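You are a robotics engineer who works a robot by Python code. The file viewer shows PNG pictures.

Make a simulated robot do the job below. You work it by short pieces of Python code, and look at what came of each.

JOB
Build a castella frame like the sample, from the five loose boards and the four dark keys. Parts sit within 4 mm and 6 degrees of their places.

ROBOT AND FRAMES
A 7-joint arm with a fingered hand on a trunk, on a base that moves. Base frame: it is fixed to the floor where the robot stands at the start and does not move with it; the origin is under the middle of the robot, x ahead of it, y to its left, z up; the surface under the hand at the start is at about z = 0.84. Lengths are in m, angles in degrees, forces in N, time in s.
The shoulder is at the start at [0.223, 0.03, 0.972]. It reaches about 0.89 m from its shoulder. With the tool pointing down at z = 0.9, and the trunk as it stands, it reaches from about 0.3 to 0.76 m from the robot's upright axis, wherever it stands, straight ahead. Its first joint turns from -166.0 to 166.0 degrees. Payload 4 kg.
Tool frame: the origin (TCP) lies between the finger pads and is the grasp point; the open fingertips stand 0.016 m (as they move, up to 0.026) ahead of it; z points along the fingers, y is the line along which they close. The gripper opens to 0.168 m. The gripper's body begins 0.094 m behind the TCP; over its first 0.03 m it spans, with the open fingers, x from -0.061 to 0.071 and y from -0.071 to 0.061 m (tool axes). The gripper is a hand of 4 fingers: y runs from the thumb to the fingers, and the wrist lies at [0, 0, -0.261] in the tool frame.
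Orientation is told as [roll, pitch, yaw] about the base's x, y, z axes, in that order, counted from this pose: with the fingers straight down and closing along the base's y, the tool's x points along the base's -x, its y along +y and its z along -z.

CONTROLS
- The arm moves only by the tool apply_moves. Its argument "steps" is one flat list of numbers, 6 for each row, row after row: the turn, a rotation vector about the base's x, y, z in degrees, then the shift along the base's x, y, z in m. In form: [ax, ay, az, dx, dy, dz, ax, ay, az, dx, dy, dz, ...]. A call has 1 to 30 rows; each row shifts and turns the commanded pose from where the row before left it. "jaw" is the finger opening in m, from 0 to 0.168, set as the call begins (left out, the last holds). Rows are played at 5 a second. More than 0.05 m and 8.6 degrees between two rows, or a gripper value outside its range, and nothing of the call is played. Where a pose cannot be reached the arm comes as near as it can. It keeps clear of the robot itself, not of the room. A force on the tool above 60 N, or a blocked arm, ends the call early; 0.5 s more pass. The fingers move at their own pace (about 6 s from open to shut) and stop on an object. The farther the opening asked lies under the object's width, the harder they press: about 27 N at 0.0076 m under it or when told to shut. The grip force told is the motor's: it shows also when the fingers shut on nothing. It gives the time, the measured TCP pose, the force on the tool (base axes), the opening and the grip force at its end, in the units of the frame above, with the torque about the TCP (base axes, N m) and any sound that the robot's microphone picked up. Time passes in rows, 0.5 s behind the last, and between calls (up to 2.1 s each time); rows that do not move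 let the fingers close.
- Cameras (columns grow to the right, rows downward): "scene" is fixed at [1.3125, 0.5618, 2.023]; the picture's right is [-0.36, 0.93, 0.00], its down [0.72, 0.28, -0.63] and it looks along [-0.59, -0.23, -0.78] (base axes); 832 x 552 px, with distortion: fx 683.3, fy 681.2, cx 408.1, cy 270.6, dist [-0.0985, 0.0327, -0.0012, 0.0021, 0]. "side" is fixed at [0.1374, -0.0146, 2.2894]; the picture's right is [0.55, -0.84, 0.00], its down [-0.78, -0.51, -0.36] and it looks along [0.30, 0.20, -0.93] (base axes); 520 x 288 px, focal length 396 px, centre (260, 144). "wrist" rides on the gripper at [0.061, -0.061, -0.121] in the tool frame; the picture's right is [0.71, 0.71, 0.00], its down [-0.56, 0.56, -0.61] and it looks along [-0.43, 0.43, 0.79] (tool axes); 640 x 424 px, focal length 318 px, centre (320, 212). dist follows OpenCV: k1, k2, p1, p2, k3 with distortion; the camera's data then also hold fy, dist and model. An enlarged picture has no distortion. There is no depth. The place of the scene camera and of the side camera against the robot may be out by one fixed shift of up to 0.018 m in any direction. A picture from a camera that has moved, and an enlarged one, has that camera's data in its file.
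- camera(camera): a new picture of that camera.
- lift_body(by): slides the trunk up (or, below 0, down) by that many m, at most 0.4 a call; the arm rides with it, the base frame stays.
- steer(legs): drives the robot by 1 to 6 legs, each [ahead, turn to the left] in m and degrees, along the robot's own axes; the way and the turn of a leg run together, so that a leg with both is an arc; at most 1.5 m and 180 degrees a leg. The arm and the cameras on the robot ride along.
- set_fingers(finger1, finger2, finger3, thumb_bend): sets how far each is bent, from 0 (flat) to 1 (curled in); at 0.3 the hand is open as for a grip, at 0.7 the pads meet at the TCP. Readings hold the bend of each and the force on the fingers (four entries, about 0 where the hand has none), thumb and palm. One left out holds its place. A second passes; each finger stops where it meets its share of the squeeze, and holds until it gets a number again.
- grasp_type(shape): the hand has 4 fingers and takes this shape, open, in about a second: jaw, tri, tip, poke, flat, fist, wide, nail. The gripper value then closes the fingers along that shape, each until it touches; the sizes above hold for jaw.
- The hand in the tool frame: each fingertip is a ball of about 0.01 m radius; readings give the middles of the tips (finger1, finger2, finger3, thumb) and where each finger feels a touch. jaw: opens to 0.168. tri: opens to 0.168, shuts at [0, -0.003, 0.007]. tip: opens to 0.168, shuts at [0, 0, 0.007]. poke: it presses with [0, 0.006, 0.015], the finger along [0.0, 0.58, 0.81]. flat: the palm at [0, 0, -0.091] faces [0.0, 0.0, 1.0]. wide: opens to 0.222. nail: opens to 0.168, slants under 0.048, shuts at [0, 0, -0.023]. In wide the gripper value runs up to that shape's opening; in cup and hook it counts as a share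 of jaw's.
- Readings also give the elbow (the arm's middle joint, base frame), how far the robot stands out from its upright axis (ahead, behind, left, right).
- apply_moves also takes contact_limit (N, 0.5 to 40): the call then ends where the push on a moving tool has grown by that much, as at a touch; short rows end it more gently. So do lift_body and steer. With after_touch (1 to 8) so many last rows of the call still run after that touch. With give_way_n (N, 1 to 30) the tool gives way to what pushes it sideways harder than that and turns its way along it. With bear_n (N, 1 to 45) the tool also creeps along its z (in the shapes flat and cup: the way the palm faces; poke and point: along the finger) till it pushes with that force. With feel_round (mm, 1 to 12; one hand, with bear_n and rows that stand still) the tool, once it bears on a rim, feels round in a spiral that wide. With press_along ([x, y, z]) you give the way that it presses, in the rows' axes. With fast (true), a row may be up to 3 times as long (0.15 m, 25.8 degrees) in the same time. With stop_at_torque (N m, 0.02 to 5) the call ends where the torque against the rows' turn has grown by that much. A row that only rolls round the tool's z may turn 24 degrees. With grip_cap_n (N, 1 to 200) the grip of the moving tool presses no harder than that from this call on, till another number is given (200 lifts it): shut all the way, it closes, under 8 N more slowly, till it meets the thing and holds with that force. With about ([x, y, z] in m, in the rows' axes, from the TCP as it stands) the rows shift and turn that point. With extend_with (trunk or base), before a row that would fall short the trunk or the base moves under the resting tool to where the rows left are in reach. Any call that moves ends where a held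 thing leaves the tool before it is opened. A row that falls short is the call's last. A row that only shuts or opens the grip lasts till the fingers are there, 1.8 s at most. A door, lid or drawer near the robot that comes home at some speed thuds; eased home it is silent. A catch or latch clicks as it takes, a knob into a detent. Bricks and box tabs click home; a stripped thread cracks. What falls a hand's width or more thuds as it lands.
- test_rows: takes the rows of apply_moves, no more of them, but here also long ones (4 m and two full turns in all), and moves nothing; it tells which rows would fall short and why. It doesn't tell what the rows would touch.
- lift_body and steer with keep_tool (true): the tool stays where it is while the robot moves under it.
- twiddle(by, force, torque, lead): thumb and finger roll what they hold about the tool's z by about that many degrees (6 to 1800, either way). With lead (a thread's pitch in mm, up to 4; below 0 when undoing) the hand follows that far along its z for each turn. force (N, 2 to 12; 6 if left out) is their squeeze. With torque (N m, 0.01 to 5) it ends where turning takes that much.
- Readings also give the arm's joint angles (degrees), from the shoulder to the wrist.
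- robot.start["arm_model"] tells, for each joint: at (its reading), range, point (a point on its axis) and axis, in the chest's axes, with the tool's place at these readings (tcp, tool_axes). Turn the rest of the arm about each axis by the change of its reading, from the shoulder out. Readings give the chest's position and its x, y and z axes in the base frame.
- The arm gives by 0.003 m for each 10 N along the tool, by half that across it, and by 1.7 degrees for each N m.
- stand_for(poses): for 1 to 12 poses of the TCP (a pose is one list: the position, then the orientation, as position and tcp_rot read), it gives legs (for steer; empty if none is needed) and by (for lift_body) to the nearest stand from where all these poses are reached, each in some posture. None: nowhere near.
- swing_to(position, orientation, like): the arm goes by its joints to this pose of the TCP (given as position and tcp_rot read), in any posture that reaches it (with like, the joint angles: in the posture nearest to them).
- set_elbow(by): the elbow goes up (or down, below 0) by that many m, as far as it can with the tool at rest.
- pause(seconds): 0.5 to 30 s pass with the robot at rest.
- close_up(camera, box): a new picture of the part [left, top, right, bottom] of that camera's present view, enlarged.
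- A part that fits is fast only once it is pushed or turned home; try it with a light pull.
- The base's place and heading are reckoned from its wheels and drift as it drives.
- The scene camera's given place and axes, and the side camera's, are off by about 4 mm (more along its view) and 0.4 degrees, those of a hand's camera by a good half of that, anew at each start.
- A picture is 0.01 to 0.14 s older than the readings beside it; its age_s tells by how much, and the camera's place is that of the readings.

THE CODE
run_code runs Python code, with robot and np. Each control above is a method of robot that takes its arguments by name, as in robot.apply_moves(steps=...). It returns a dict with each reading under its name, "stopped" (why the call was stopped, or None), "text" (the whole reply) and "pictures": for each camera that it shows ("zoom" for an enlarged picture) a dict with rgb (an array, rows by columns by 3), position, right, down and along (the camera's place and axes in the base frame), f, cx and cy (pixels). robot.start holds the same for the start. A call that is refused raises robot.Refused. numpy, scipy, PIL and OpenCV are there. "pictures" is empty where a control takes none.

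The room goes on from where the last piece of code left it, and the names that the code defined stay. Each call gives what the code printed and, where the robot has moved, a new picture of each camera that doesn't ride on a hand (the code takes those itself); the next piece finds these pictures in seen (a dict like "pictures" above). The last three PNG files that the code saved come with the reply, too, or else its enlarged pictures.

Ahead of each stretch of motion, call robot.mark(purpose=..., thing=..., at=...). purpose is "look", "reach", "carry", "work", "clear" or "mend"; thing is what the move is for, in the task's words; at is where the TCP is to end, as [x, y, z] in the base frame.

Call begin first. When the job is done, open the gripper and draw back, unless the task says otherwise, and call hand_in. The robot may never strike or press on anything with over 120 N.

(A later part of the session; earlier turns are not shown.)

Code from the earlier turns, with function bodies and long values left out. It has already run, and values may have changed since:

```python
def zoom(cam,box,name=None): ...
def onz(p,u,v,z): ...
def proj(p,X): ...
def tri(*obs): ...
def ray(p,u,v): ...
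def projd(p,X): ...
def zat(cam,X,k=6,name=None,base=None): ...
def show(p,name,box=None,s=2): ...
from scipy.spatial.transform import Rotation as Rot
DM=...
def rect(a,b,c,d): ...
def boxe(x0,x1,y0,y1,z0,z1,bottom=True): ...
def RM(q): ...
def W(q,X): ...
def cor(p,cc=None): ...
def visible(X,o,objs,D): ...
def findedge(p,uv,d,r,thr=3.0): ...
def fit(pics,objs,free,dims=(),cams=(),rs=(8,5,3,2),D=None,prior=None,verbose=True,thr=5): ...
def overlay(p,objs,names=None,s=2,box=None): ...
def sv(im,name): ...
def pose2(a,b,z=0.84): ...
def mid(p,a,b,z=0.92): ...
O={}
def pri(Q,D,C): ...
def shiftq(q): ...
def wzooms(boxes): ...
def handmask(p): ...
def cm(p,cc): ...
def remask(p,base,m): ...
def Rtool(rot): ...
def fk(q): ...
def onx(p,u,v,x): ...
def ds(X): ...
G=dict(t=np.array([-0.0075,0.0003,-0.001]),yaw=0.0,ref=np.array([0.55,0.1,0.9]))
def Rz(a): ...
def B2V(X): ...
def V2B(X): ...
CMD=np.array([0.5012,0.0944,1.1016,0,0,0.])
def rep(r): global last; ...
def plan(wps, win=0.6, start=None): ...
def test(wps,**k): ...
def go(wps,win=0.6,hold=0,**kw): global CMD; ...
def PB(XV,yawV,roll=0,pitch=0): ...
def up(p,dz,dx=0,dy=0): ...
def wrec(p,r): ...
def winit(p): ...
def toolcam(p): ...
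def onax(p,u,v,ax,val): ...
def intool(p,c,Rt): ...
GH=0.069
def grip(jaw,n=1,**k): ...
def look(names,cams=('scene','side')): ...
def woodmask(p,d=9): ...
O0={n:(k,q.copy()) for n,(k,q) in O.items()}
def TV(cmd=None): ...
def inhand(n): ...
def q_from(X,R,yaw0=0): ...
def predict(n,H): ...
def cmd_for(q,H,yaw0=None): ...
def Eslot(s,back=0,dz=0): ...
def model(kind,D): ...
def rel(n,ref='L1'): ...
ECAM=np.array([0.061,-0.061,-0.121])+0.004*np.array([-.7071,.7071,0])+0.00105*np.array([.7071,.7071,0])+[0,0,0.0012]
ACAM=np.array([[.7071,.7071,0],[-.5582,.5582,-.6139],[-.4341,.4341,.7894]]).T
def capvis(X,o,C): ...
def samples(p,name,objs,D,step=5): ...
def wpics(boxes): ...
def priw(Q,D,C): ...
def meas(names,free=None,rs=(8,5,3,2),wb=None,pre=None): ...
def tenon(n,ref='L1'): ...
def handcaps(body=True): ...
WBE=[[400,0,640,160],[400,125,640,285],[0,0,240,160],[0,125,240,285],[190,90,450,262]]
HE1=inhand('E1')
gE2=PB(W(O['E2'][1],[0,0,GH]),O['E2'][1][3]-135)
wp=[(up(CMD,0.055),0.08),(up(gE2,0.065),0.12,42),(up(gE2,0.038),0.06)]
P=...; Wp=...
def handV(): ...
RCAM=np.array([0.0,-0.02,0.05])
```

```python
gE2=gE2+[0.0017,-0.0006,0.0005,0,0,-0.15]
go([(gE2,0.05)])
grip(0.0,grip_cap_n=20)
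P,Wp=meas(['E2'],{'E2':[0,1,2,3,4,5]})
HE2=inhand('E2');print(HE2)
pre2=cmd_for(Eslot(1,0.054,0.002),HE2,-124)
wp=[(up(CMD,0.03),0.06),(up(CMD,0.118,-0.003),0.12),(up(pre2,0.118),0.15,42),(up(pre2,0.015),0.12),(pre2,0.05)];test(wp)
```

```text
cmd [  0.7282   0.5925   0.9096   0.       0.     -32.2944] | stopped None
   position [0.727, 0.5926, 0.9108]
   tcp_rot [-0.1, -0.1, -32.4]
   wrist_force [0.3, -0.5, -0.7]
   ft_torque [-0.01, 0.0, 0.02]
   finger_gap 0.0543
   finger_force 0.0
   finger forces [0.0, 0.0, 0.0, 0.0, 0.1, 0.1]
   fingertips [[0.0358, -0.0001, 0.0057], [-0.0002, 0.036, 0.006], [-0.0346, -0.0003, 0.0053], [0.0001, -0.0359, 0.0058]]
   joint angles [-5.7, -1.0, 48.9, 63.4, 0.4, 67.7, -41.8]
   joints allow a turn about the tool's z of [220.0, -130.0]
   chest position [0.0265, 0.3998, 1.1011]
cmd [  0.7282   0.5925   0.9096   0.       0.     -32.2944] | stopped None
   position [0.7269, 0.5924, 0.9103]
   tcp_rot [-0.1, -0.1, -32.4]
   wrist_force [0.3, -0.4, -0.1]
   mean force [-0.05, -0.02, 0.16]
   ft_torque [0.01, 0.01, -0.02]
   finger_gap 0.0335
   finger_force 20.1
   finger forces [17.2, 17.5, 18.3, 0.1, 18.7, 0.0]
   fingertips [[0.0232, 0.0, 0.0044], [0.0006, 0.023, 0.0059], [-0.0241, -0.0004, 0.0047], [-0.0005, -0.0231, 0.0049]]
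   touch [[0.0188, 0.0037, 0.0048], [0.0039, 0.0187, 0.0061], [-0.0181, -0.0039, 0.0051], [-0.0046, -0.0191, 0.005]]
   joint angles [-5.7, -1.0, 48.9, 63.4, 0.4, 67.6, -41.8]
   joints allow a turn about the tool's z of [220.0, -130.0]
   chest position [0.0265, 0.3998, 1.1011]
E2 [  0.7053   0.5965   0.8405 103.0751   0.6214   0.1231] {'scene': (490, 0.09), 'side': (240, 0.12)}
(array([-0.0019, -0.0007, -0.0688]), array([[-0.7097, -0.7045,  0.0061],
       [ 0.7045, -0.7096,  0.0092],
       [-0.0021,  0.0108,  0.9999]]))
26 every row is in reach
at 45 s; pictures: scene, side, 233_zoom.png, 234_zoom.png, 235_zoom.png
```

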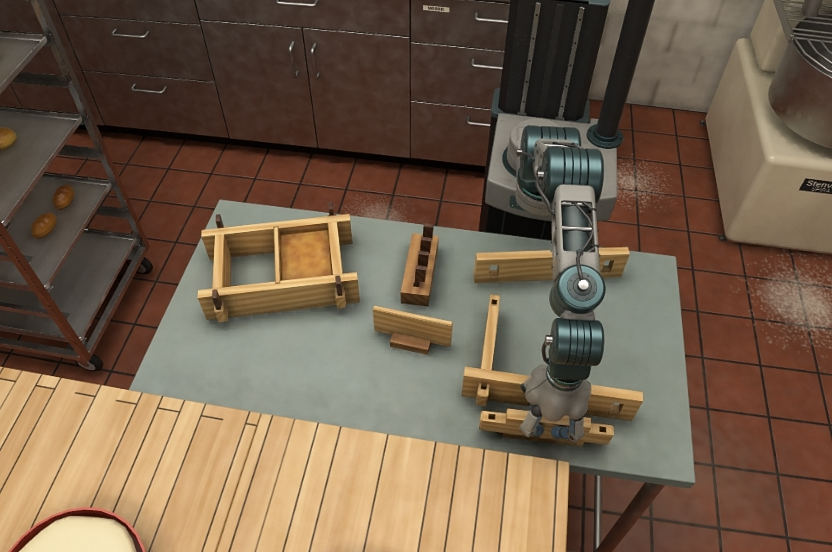

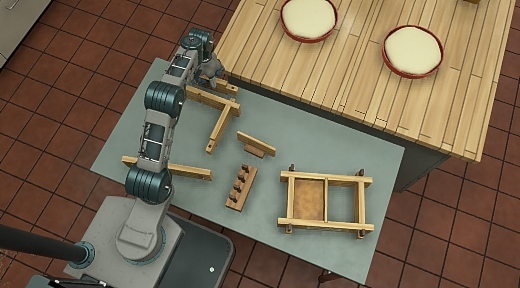

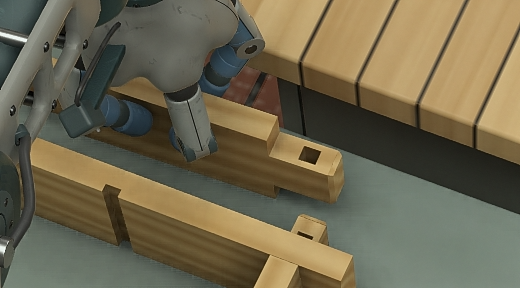

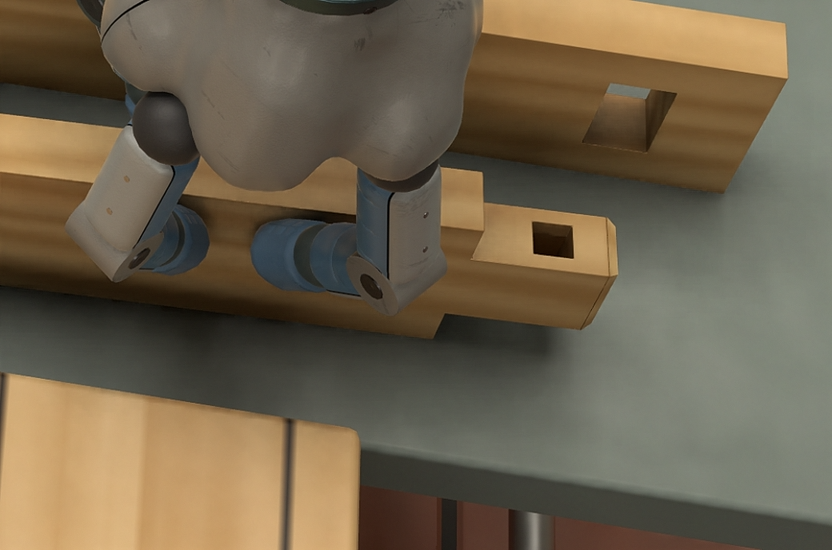

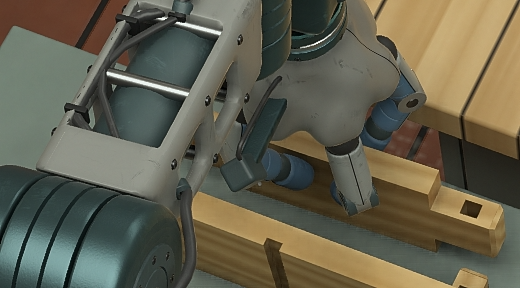

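```python
HE2=(np.array([-0.0002,0,-0.0688]),HE2[1]);G['t']+=[-0.0008,0.0002,0]
pre2=cmd_for(Eslot(1,0.054,0.002),HE2,-124)
robot.mark(purpose='carry',thing='second end board',at=pre2[:3].tolist())
wp=[(up(CMD,0.03),0.06),(up(CMD,0.122,-0.003),0.12),(up(pre2,0.122),0.15,42),(up(pre2,0.015),0.11),(pre2,0.05)]
go(wp)
predict('E2',HE2)
P,Wp=meas(['E2','L1'],{'E2':[0,1,2,3,4,5],'L1':[],'L2':[],'E1':[]},rs=(12,8,4,2),wb=WBE);tenon('E2')
sv(overlay(Wp[0],O,s=1.5),'a.png');sv(overlay(P[2],O,s=1.2),'b.png')
```

```text
cmd [   0.4961    0.681     0.9109    0.5277   -0.3505 -124.5205] | stopped None
   position [0.4948, 0.6804, 0.9119]
   tcp_rot [0.4, -0.5, -124.6]
   wrist_force [0.4, -0.8, -1.1]
   ft_torque [0.04, 0.05, 0.03]
   finger_gap 0.0335
   finger_force 19.9
   finger forces [18.1, 18.4, 17.8, 0.0, 18.0, 0.0]
   fingertips [[0.0232, 0.0, 0.0044], [-0.0002, 0.0232, 0.0048], [-0.0241, -0.0004, 0.0047], [-0.0005, -0.0231, 0.0049]]
   touch [[0.0194, 0.0033, 0.005], [0.004, 0.0178, 0.0045], [-0.0182, -0.0042, 0.0055], [-0.0046, -0.0192, 0.0044]]
   joint angles [-35.1, 16.2, 14.4, 119.8, 0.8, 46.1, 62.6]
   joints allow a turn about the tool's z of [120.0, -250.0]
   chest position [0.0264, 0.3998, 1.1011]
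E2 [ 0.4735  0.6835  0.8426 10.8668  0.0203  0.0695] {'scene': (485, 0.18), 'side': (235, 0.15), 'wrist': (343, 0.07)}
L1 [  0.6346   0.5869   0.8397 100.8499  -0.0047   0.    ] {'scene': (1122, 0.13), 'side': (718, 0.04), 'wrist': (216, 0.21)}
L2 [  0.3232   0.5142   0.8398 113.6684   0.       0.    ] {'scene': (62, 0.25), 'wrist': (44, 0.43)}
E1 [ 0.5747  0.4484  0.84   10.7079  0.0136  0.0163] {'scene': (131, 0.09), 'side': (91, 0.17)}
wrist [-0.0012  0.0002  0.0006  0.1114  0.0778 -0.3173]
rel [  0.1252   0.1401   0.0029 -89.983    0.0204   0.0742]
[[0.1252 0.02   0.0427]
 [0.1251 0.26   0.043 ]]
at 51 s; pictures: scene, side, a.png, b.png
```

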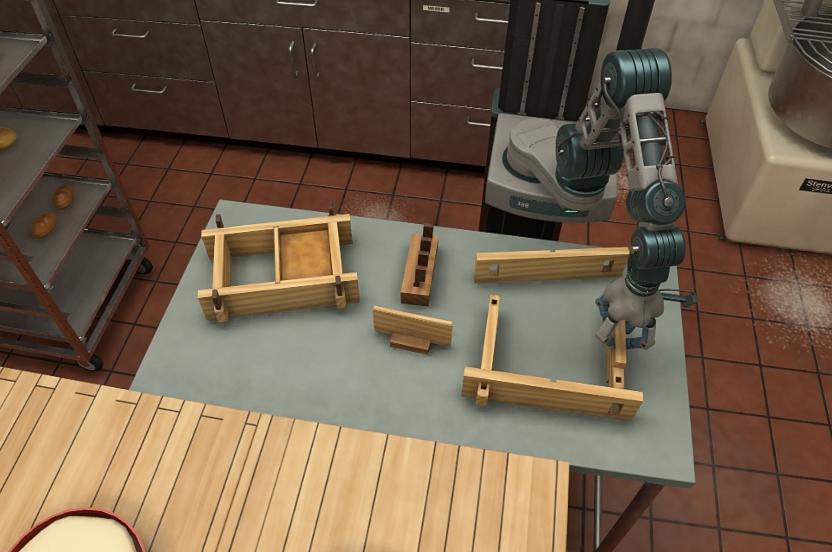

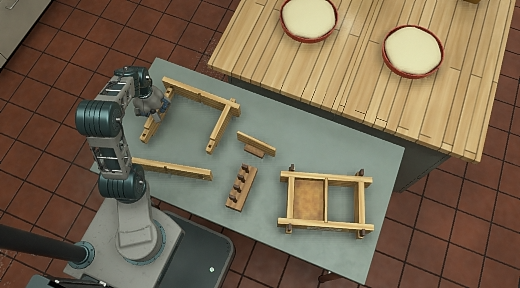

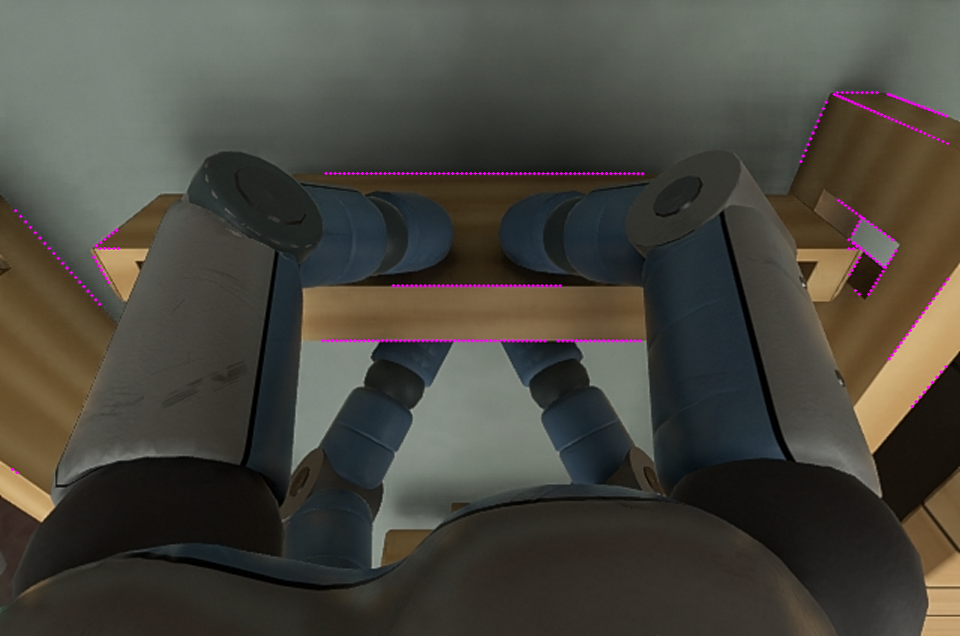

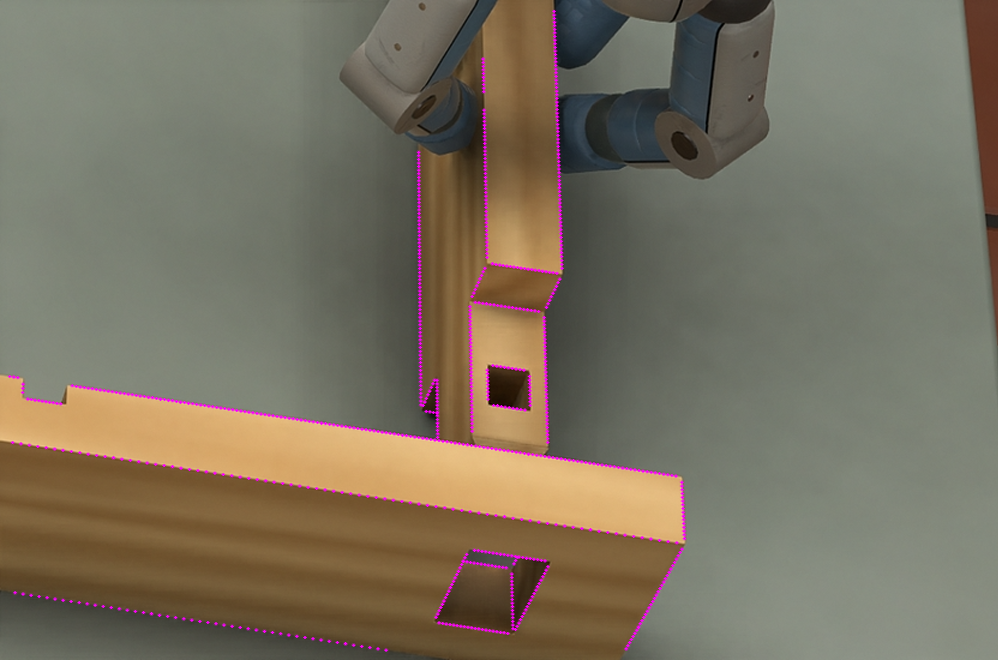

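```python
HE2=inhand('E2')
robot.mark(purpose='work',thing='second end board into the far long board',at=cmd_for(Eslot(1),HE2)[:3].tolist())
go([(cmd_for(Eslot(1,0.045,0.0),HE2),0.02)],win=0.4)
predict('E2',HE2)
P,Wp=meas(['E2','L1'],{'E2':[0,1,2,3,4,5],'L1':[0,1,3],'L2':[],'E1':[]},rs=(4,2),wb=WBE);tenon('E2')
tip=(W(O['E2'][1],[0.12,0,0.04])-O['L1'][1][:3])@RM(O['L1'][1])
if abs(tip[0]-0.125)<0.0007 and abs(tip[2]-0.04)<0.0009:
    HE2=inhand('E2')
    go([(cmd_for(Eslot(1,0.0435,0.0),HE2),0.006),(cmd_for(Eslot(1,0.022,0.0),HE2),0.02)],win=0.4)
    predict('E2',HE2)
    P,Wp=meas(['E2','L1'],{'E2':[0,1,2,3,4,5],'L1':[0,1,2,3,4],'L2':[],'E1':[]},rs=(8,4,2),wb=WBE);tenon('E2')
sv(overlay(Wp[2],O,s=1.2),'a.png')
```

```text
cmd [   0.5061    0.6827    0.9081    0.5911   -0.3155 -124.5379] | stopped None
   position [0.5037, 0.6826, 0.9083]
   tcp_rot [0.4, -0.5, -124.6]
   wrist_force [-0.4, -0.2, -0.6]
   ft_torque [-0.01, 0.02, -0.01]
   finger_gap 0.0335
   finger_force 20.1
   finger forces [18.1, 18.5, 18.0, 0.0, 18.2, 0.0]
   fingertips [[0.0232, 0.0, 0.0044], [-0.0002, 0.0232, 0.0048], [-0.0241, -0.0004, 0.0047], [-0.0005, -0.0231, 0.0049]]
   touch [[0.019, 0.004, 0.005], [0.0041, 0.0181, 0.0047], [-0.0173, -0.0044, 0.0055], [-0.0035, -0.0187, 0.0053]]
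   joint angles [-34.6, 15.9, 16.4, 117.6, 0.8, 46.3, 62.3]
   joints allow a turn about the tool's z of [120.0, -250.0]
   chest position [0.0265, 0.3998, 1.1011]
E2 [ 0.4835  0.6852  0.8402 10.8817 -0.003   0.046 ] {'scene': (479, 0.16), 'side': (239, 0.14), 'wrist': (344, 0.07)}
L1 [  0.6346   0.5869   0.8397 100.8532  -0.0047   0.    ] {'scene': (1142, 0.1), 'side': (710, 0.05), 'wrist': (166, 0.15)}
L2 [  0.3232   0.5142   0.8398 113.6684   0.       0.    ] {'wrist': (24, 0.24)}
E1 [ 0.5747  0.4484  0.84   10.7079  0.0136  0.0163] {'scene': (130, 0.1), 'side': (91, 0.17)}
wrist [-0.0009  0.0005  0.0003  0.1277  0.0314 -0.3759]
rel [  0.125    0.1299   0.0005 -89.9715  -0.003    0.0507]
[[0.1251 0.0099 0.0404]
 [0.1249 0.2499 0.0406]]
cmd [   0.5286    0.687     0.9077    0.6213   -0.2807 -124.5665] | stopped None
   position [0.5265, 0.686, 0.9095]
   tcp_rot [0.4, -0.5, -124.6]
   wrist_force [0.1, 0.2, 1.0]
   ft_torque [0.0, 0.03, -0.01]
   finger_gap 0.0336
   finger_force 20.2
   finger forces [18.7, 18.9, 18.3, 0.0, 18.5, 0.0]
   fingertips [[0.0232, 0.0, 0.0044], [-0.0002, 0.0232, 0.0048], [-0.0241, -0.0004, 0.0047], [-0.0005, -0.0231, 0.0049]]
   touch [[0.0182, 0.0037, 0.0052], [0.0043, 0.0183, 0.0053], [-0.0172, -0.0041, 0.005], [-0.0039, -0.0192, 0.0052]]
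   joint angles [-33.4, 15.2, 20.2, 112.0, 0.8, 48.1, 61.7]
   joints allow a turn about the tool's z of [120.0, -250.0]
   chest position [0.0264, 0.3998, 1.1011]
E2 [ 0.5062  0.6901  0.8395 10.8033  0.0582 -0.1774] {'scene': (443, 0.23), 'side': (196, 0.13), 'wrist': (342, 0.08)}
L1 [  0.6346   0.5869   0.8397 100.8449   0.0219   0.    ] {'scene': (1096, 0.12), 'side': (687, 0.04), 'wrist': (177, 0.16)}
L2 [  0.3232   0.5142   0.8398 113.6684   0.       0.    ] {'wrist': (24, 0.23)}
E1 [ 0.5747  0.4484  0.84   10.7079  0.0136  0.0163] {'scene': (132, 0.1), 'side': (91, 0.17)}
wrist [-0.0008 -0.0003 -0.0004  0.0175 -0.0726 -0.2258]
rel [  0.1255   0.1067  -0.0002 -90.0416   0.0582  -0.1992]
[[ 0.1254 -0.0132  0.0402]
 [ 0.1255  0.2268  0.0394]]
at 54 s; pictures: scene, side, a.png
```

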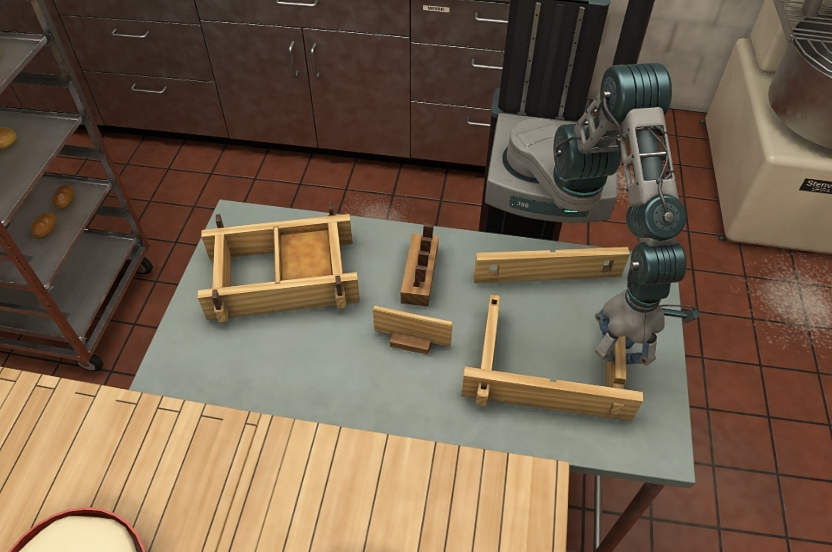

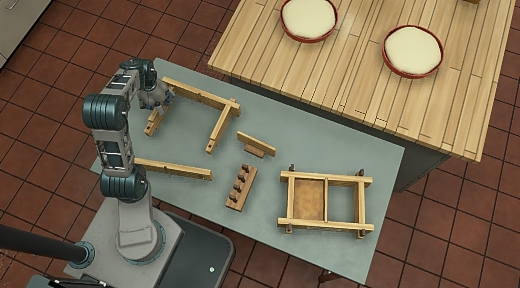

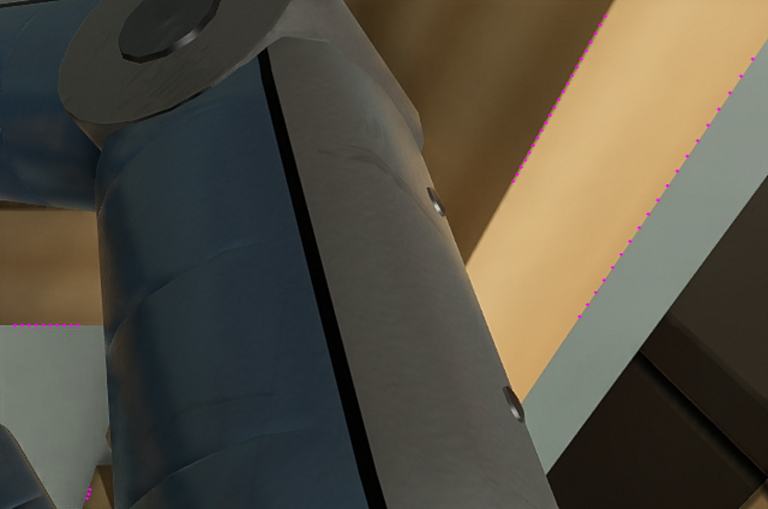

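```python
tL=RM(O['L1'][1])[:,0];nL=RM(O['L1'][1])[:,1]
def sh(p,v): return np.array(p)+[*(np.asarray(v)@Rz(G['yaw'])),0,0,0]
c0=CMD.copy()
go([(sh(c0,-0.017*nL-0.0003*tL+[0,0,0.0003]),0.025),(sh(c0,-0.0219*nL-0.0004*tL+[0,0,0.0003])+[0,0,0,0,0,-0.05],0.012)],win=0.4)
predict('E2',HE2)
P,Wp=meas(['E2','L1','E1'],{'E2':[0,1,2,3,4,5],'L1':[0,1,3,4],'L2':[],'E1':[0,1,3]},rs=(8,4,2),wb=WBE);tenon('E2');tenon('E1')
sv(overlay(P[6],O,s=1.2),'a.png')
gL2=PB(W(O['L2'][1],[0,0,GH]),O['L2'][1][3]-315)
wp=[(up(CMD,0.055),0.08),(up(gL2,0.065),0.12,42),(up(gL2,0.038),0.06)];test(wp)
```

```text
cmd [   0.5502    0.6906    0.908     0.6213   -0.2807 -124.6165] | stopped None
   position [0.5489, 0.6908, 0.909]
   tcp_rot [0.2, -0.5, -124.5]
   wrist_force [0.2, -0.3, 0.1]
   ft_torque [0.0, 0.05, -0.02]
   finger_gap 0.034
   finger_force 19.5
   finger forces [19.0, 18.8, 18.8, 0.0, 18.6, 0.0]
   fingertips [[0.0232, 0.0, 0.0044], [-0.0002, 0.0232, 0.0048], [-0.0241, -0.0004, 0.0047], [-0.0005, -0.0231, 0.0049]]
   touch [[0.0191, 0.0037, 0.0051], [0.004, 0.018, 0.0049], [-0.0187, -0.0043, 0.0043], [-0.004, -0.0193, 0.0048]]
   joint angles [-32.2, 14.5, 23.8, 106.4, 0.8, 50.1, 61.2]
   joints allow a turn about the tool's z of [120.0, -250.0]
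   chest position [0.0264, 0.3998, 1.1011]
E2 [ 0.5273  0.6937  0.8399 10.8657 -0.1309  0.0302] {'scene': (464, 0.24), 'side': (232, 0.11), 'wrist': (355, 0.28)}
L1 [  0.6347   0.5868   0.8397 100.83     0.0232   0.    ] {'scene': (1471, 0.1), 'side': (887, 0.05), 'wrist': (207, 0.11)}
L2 [  0.3232   0.5142   0.8398 113.6684   0.       0.    ] {'scene': (71, 0.13), 'wrist': (19, 0.13)}
E1 [ 0.5747  0.4484  0.84   10.7028  0.0136  0.0163] {'scene': (510, 0.13), 'side': (373, 0.13)}
wrist [-0.0008 -0.0003  0.0002  0.1143 -0.0295 -0.5299]
rel [  0.1252   0.0854   0.0002 -89.9644  -0.1309   0.007 ]
[[ 0.1253 -0.0346  0.0401]
 [ 0.1252  0.2054  0.0402]]
rel [ -0.1247   0.0848   0.0002 -90.1272   0.0136  -0.0069]
[[-0.125  -0.0351  0.0403]
 [-0.1244  0.2049  0.0402]]
21 every row is in reach
at 57 s; pictures: scene, side, a.png
```

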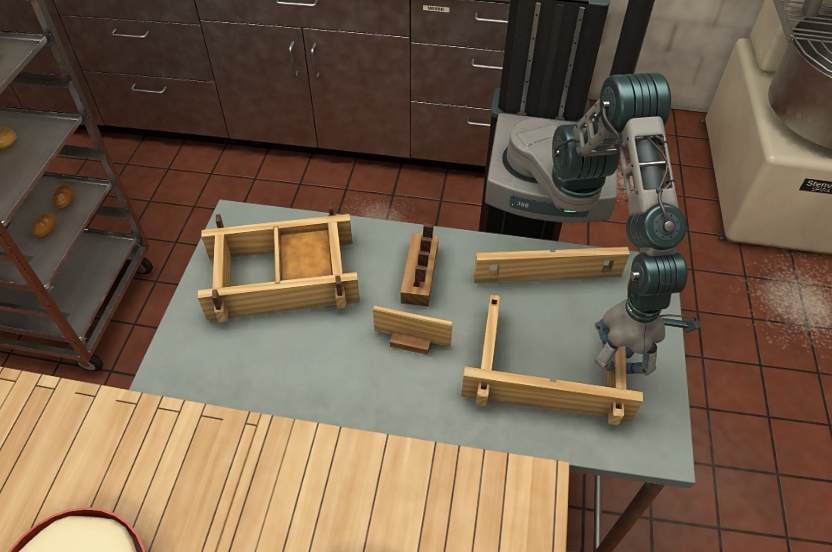

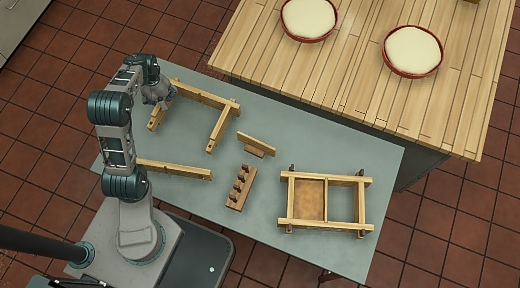

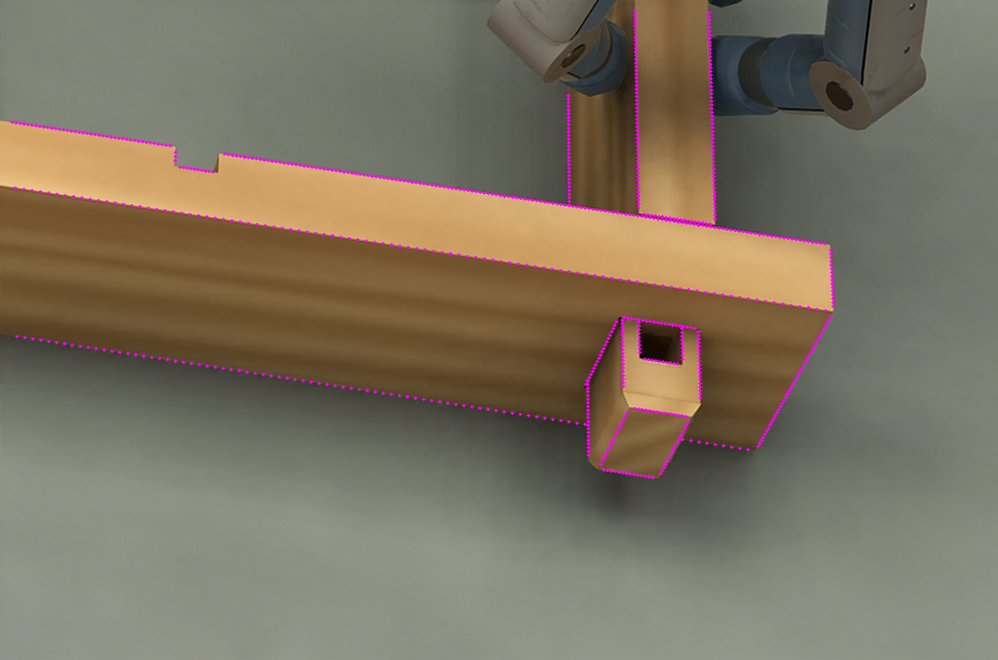

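```python
robot.mark(purpose='clear',thing='second end board',at=up(CMD,0.05)[:3].tolist())
grip(0.052)
robot.mark(purpose='reach',thing='near long board',at=gL2[:3].tolist())
go(wp)
P,Wp=meas(['E1','L1','E2','L2'],{'E1':[0,1,2,3],'L1':[0,1,3],'E2':[0,1,2,3,4],'L2':[0,1,3]},rs=(4,2),wb=[[0,40,240,200],[400,40,640,200],[200,70,440,230]]);tenon('E1');tenon('E2')
handV()
sv(overlay(Wp[0],O,s=1.5),'a.png');print(last['elbow'])
```

```text
cmd [   0.5502    0.6906    0.908     0.6213   -0.2807 -124.6165] | stopped None
   position [0.5488, 0.6909, 0.9089]
   tcp_rot [0.3, -0.5, -124.6]
   wrist_force [0.3, 0.2, 0.4]
   mean force [-0.03, -0.12, 0.42]
   ft_torque [0.02, 0.02, 0.02]
   finger_gap 0.0537
   finger_force 0.1
   finger forces [0.1, 0.0, 0.0, 0.0, 0.1, 0.0]
   fingertips [[0.0364, 0.0, 0.0056], [0.0005, 0.0363, 0.0078], [-0.0356, 0.0001, 0.0068], [0.0004, -0.0365, 0.0066]]
   joint angles [-32.2, 14.5, 23.8, 106.4, 0.8, 50.0, 61.2]
   joints allow a turn about the tool's z of [120.0, -250.0]
   chest position [0.0264, 0.3998, 1.1011]
cmd [   0.3445    0.5115    0.9471    0.        0.     -201.4918] | stopped None
   position [0.3431, 0.5107, 0.9487]
   tcp_rot [-0.3, -0.1, 158.2]
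   wrist_force [0.4, 0.0, 0.2]
   ft_torque [-0.03, 0.0, -0.04]
   finger_gap 0.0527
   finger_force 0.1
   finger forces [0.0, 0.0, 0.0, 0.1, 0.1, 0.1]
   fingertips [[0.0352, 0.0003, 0.007], [0.0005, 0.0363, 0.0078], [-0.0356, 0.0001, 0.0068], [0.0004, -0.0365, 0.0066]]
   joint angles [-55.8, 80.7, -18.6, 147.8, -0.6, 51.0, 96.9]
   joints allow a turn about the tool's z of [70.0, -260.0]
   chest position [0.0263, 0.3998, 1.1014]
E1 [ 0.5748  0.4484  0.84   10.7021  0.0136  0.0163] {'scene': (579, 0.13), 'side': (393, 0.13)}
L1 [  0.6347   0.5868   0.8397 100.8303   0.0232   0.    ] {'scene': (1470, 0.11), 'side': (977, 0.05)}
E2 [ 0.5273  0.6937  0.8399 10.8793  0.0159  0.0302] {'side': (338, 0.13), 'scene': (719, 0.21)}
L2 [  0.2996   0.5062   0.8398 101.7079   0.       0.    ] {'scene': (58, 0.36), 'side': (64, 0.88), 'wrist': (17, 0.36)}
wrist [ 0.0003 -0.0026  0.001   0.0753  0.089   0.7546]
rel [ -0.1247   0.0848   0.0003 -90.1282   0.0136  -0.0069]
[[-0.125  -0.0352  0.0403]
 [-0.1244  0.2048  0.0402]]
rel [  0.1252   0.0853   0.0002 -89.951    0.0159   0.007 ]
[[ 0.1253 -0.0347  0.0402]
 [ 0.1251  0.2053  0.0402]]
hand err [ 0.0018  0.     -0.0026] [-0.4448 -0.277  -0.4893]
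[0.1088, 0.575, 1.3643]
at 62 s; pictures: scene, side, a.png
```

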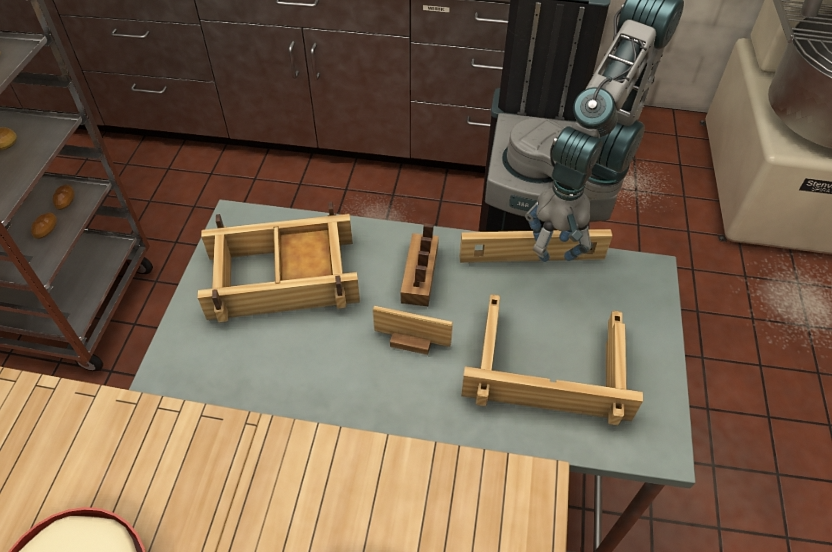

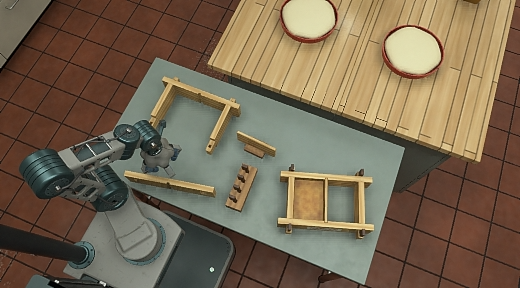

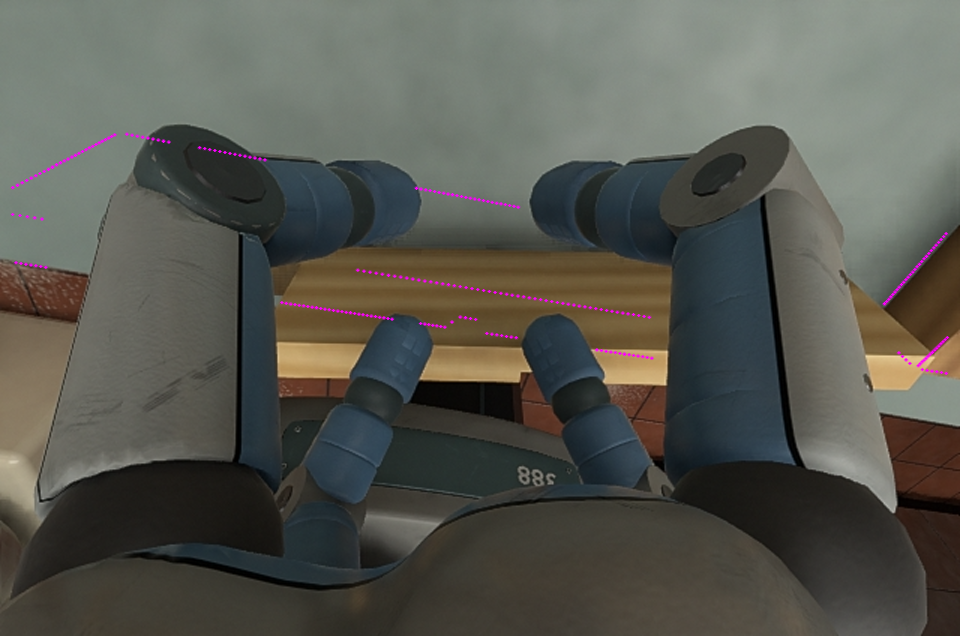

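```python
print(last['text'])
a=zoom('scene',[445,195,630,290]);a['cam']='scene';show(a,'a.png',None,1.5)
b=zoom('side',[112,150,232,215]);b['cam']='side';show(b,'b.png',None,2)
```

```text
clock: 62.3
position: [0.3431, 0.5107, 0.9487]
tcp_rot: [-0.3, -0.1, 158.2]
wrist_force: [0.4, 0.0, 0.2]
ft_torque: [-0.03, 0.0, -0.04]
finger_gap: 0.0527
finger_force: 0.1
shape: jaw
bend: [0.58, 0.57, 0.57, 0.57]
finger forces: [0.0, 0.0, 0.0, 0.1, 0.1, 0.1]
fingertips: [[0.0352, 0.0003, 0.007], [0.0005, 0.0363, 0.0078], [-0.0356, 0.0001, 0.0068], [0.0004, -0.0365, 0.0066]]
joint angles: [-55.8, 80.7, -18.6, 147.8, -0.6, 51.0, 96.9]
elbow: [0.1088, 0.575, 1.3643]
joints allow a turn about the tool's z of: [70.0, -260.0]
trunk travel left (down, up): [-0.585, 0.005]
robot x, y, heading: [0.0254, 0.3963, 9.7]
stands out: [0.443, 0.259, 0.267, 0.267]
chest position: [0.0263, 0.3998, 1.1014]
chest axes: [[0.9861, 0.1659, 0.0], [-0.1659, 0.9861, -0.0002], [0.0, 0.0002, 1.0]]
at 62 s; pictures: a.png, b.png
```

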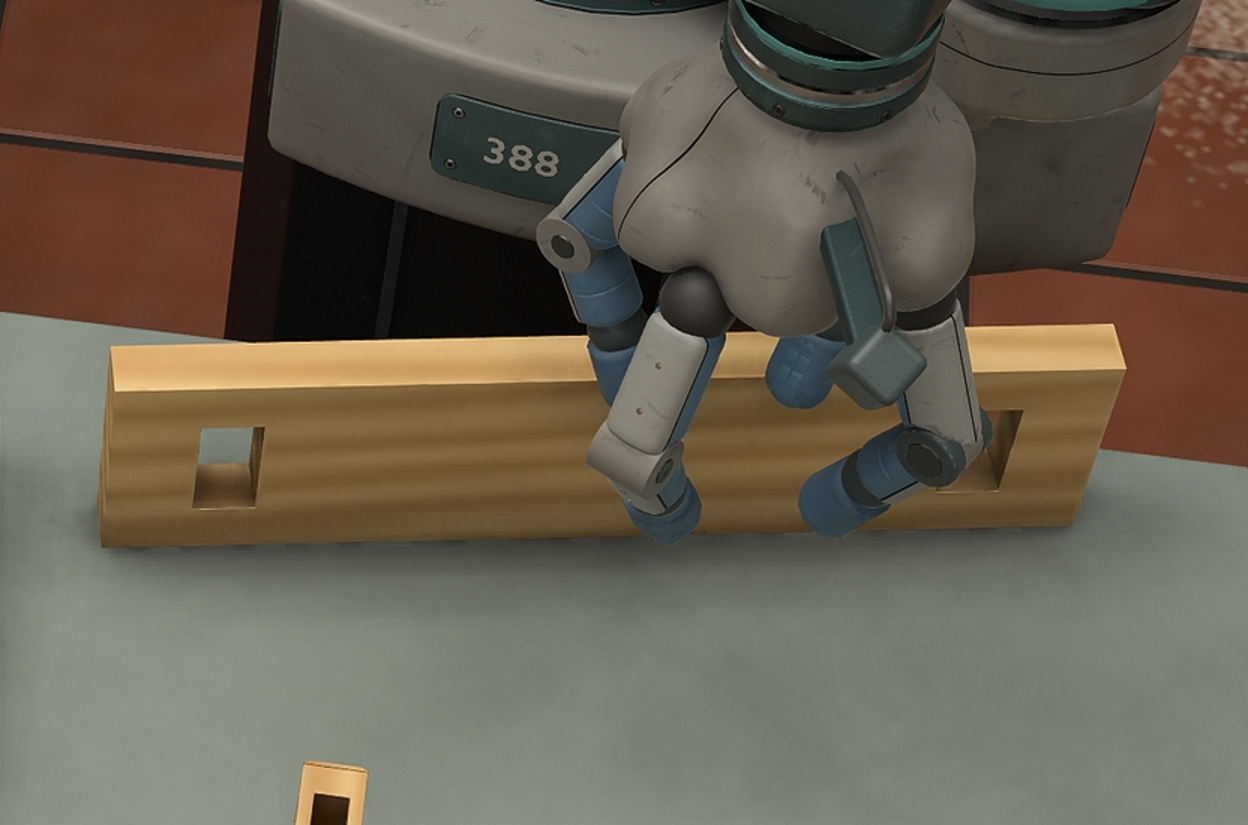

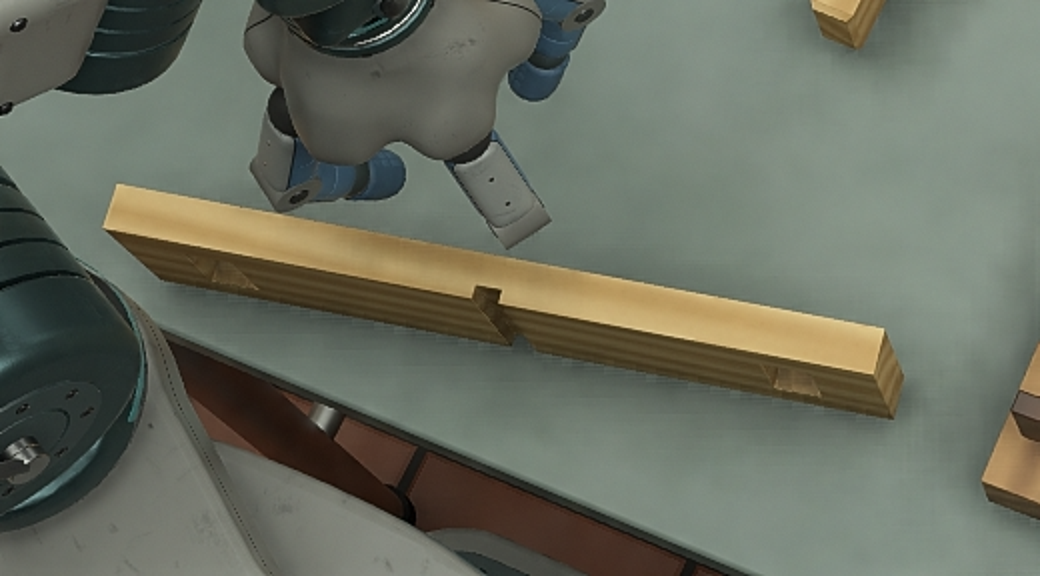

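```python
ac=cor(a)
O['L2']=('L',pose2(mid(ac,(110/1.5,347/1.5),(114/1.5,391/1.5),0.9195),mid(ac,(1113/1.5,324/1.5),(1126/1.5,368/1.5),0.9195),DM['zt']))
print({n:O[n][1][:4] for n in ['R','D','SL1']})
P,Wp=meas(['L2','R','D','SL1'],{'L2':[0,1,3],'R':[0,1,3],'D':[0,1,3],'SL1':[0,1,3]},rs=(5,3,2),wb=[[0,100,240,260],[400,120,640,280],[200,110,440,270]])
handV();print(ds(O['L2'][1]),O['L2'][1]-O0['L2'][1])
sv(overlay(Wp[0],O,s=1.5),'a.png')
gL2=PB(W(O['L2'][1],[0,0,GH]),O['L2'][1][3]-315)
wp=[(up(gL2,0.038),0.08),(gL2,0.05),(up(gL2,0.12),0.1)]
rows,Q=plan(wp);print(robot.test_rows(steps=rows.ravel().tolist())['text'])
def armpts(r=None):
    r=r or last
    t,R,pts=fk(r['joint angles']);A=np.array(r['chest axes']).T
    return [B2V(A@p+r['chest position']) for p in pts]
print([np.append(ds(p),p[2]) for p in armpts()])
```

```text
{'R': array([ 0.4177,  0.2464,  0.8398, 12.3299]), 'D': array([ 0.5838,  0.291 ,  0.8456, 96.5523]), 'SL1': array([  0.6072,   0.003 ,   0.8398, 119.13  ])}
L2 [  0.2811   0.4679   0.8398 112.3854   0.       0.    ] {'scene': (734, 0.17), 'side': (595, 0.06), 'wrist': (243, 0.13)}
R [ 0.4177  0.2464  0.8398 12.3285  0.      0.    ] {'scene': (535, 0.14), 'side': (246, 0.15), 'wrist': (72, 0.05)}
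D [ 0.5838  0.2909  0.8456 96.5166  0.1204  0.    ] {'scene': (487, 0.15), 'side': (49, 0.12)}
SL1 [  0.6072   0.003    0.8398 119.118    0.       0.    ] {'scene': (814, 0.09), 'side': (416, 0.11)}
wrist [ 0.0014  0.0003  0.0007  0.1998 -0.1116 -0.2441]
hand err [ 0.0002 -0.0012 -0.0006] [ 0.3118 -0.0816  0.176 ]
[0.0641 0.403 ] [-0.042  -0.0462  0.     -1.283   0.      0.    ]
every row is in reach
fingertips at the last pose, as now bent (base frame): [[0.333, 0.451, 1.023], [0.287, 0.432, 1.023], [0.267, 0.479, 1.023], [0.315, 0.498, 1.023]]
[array([-0.1594,  0.3906,  0.9414]), array([-0.0622,  0.5251,  1.0214]), array([-0.0622,  0.5251,  1.1012]), array([-0.1064,  0.5472,  1.3612]), array([0.0604, 0.4637, 1.2554]), array([0.1126, 0.4385, 1.2081]), array([0.1126, 0.439 , 1.1381])]
at 62 s; pictures: scene, side, a.png
```

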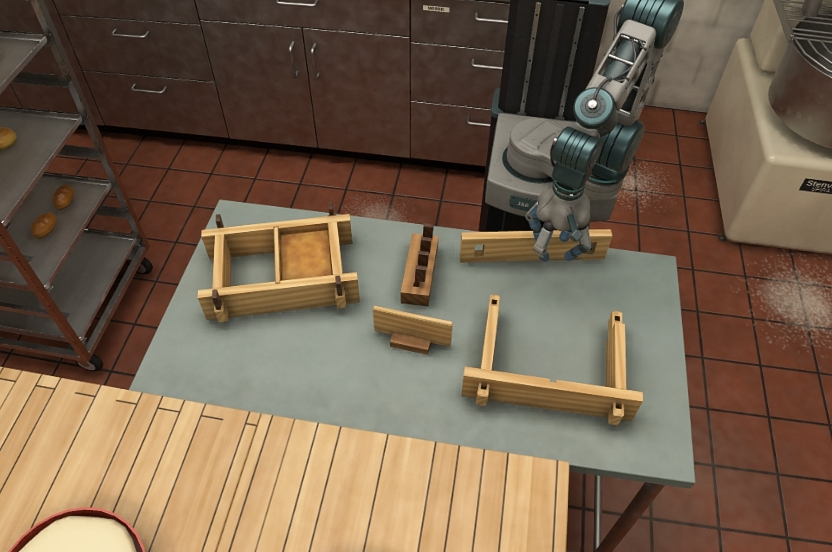

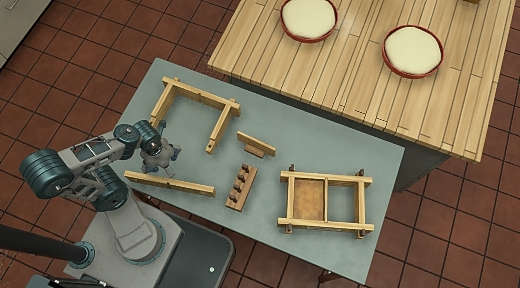

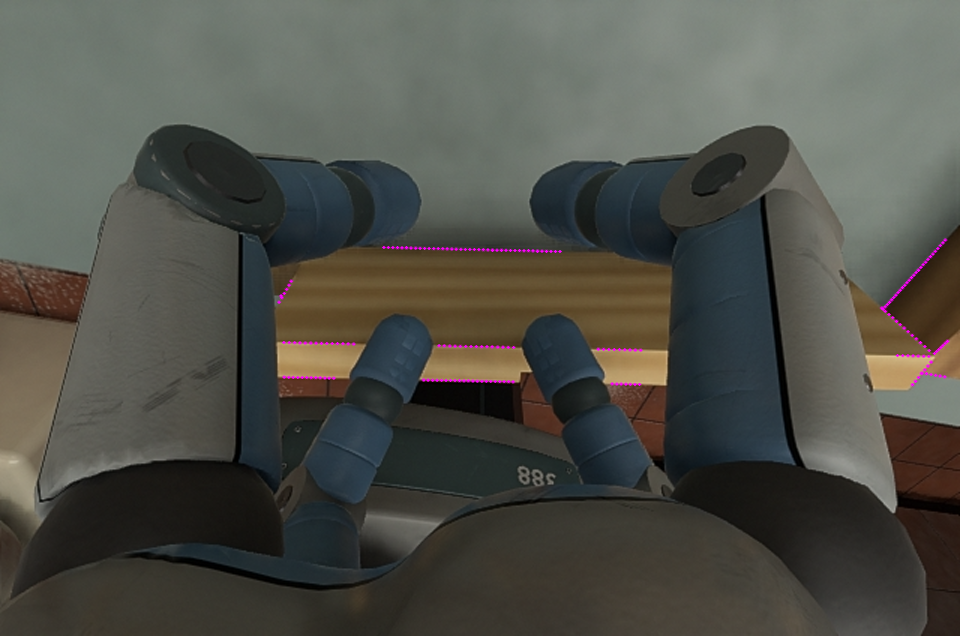

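```python
gL2=gL2+[0,0.001,0.0003,0,0,-0.1]
robot.mark(purpose='reach',thing='near long board',at=gL2[:3].tolist())
go([(up(gL2,0.04),0.08)])
qa=O['L2'][1].copy()
WBL=[[0,60,240,220],[400,60,640,220],[200,70,440,230]]
P,Wp=meas(['L2'],{'L2':[0,1,3],'R':[]},rs=(5,3,2),wb=WBL)
c=handV();err=(c-O['L2'][1][:3])@RM(O['L2'][1]);print('hand in L2',err)
sv(overlay(Wp[0],O,s=1.5),'a.png')
print([np.append(ds(p),p[2]) for p in armpts()][1])
```

```text
cmd [   0.3023    0.4664    0.9494    0.        0.     -202.8748] | stopped None
   position [0.3008, 0.4663, 0.9499]
   tcp_rot [-0.1, -0.2, 156.6]
   wrist_force [-0.7, -0.2, 0.5]
   ft_torque [0.03, 0.0, -0.02]
   finger_gap 0.0527
   finger_force 0.0
   finger forces [0.1, 0.0, 0.0, 0.0, 0.0, 0.0]
   fingertips [[0.0352, 0.0003, 0.007], [0.0005, 0.0363, 0.0078], [-0.0356, 0.0001, 0.0068], [0.0004, -0.0365, 0.0066]]
   joint angles [-74.9, 113.5, -11.3, 140.9, -0.3, 50.6, 84.6]
   joints allow a turn about the tool's z of [90.0, -170.0]
   chest position [0.0261, 0.3998, 1.1013]
L2 [  0.2811   0.468    0.8398 112.3822   0.       0.    ] {'scene': (704, 0.18), 'side': (250, 0.07), 'wrist': (385, 0.17)}
R [ 0.4177  0.2464  0.8398 12.3285  0.      0.    ] {'scene': (113, 0.11), 'side': (54, 0.14), 'wrist': (46, 0.07)}
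wrist [ 0.0017  0.0004  0.0006  0.1361 -0.0868 -0.0025]
hand err [ 0.0003 -0.0016 -0.0004] [ 0.1302 -0.0938  0.0005]
hand in L2 [-0.0007 -0.      0.1089]
[-0.1117  0.5495  1.0213]
at 64 s; pictures: scene, side, a.png
```

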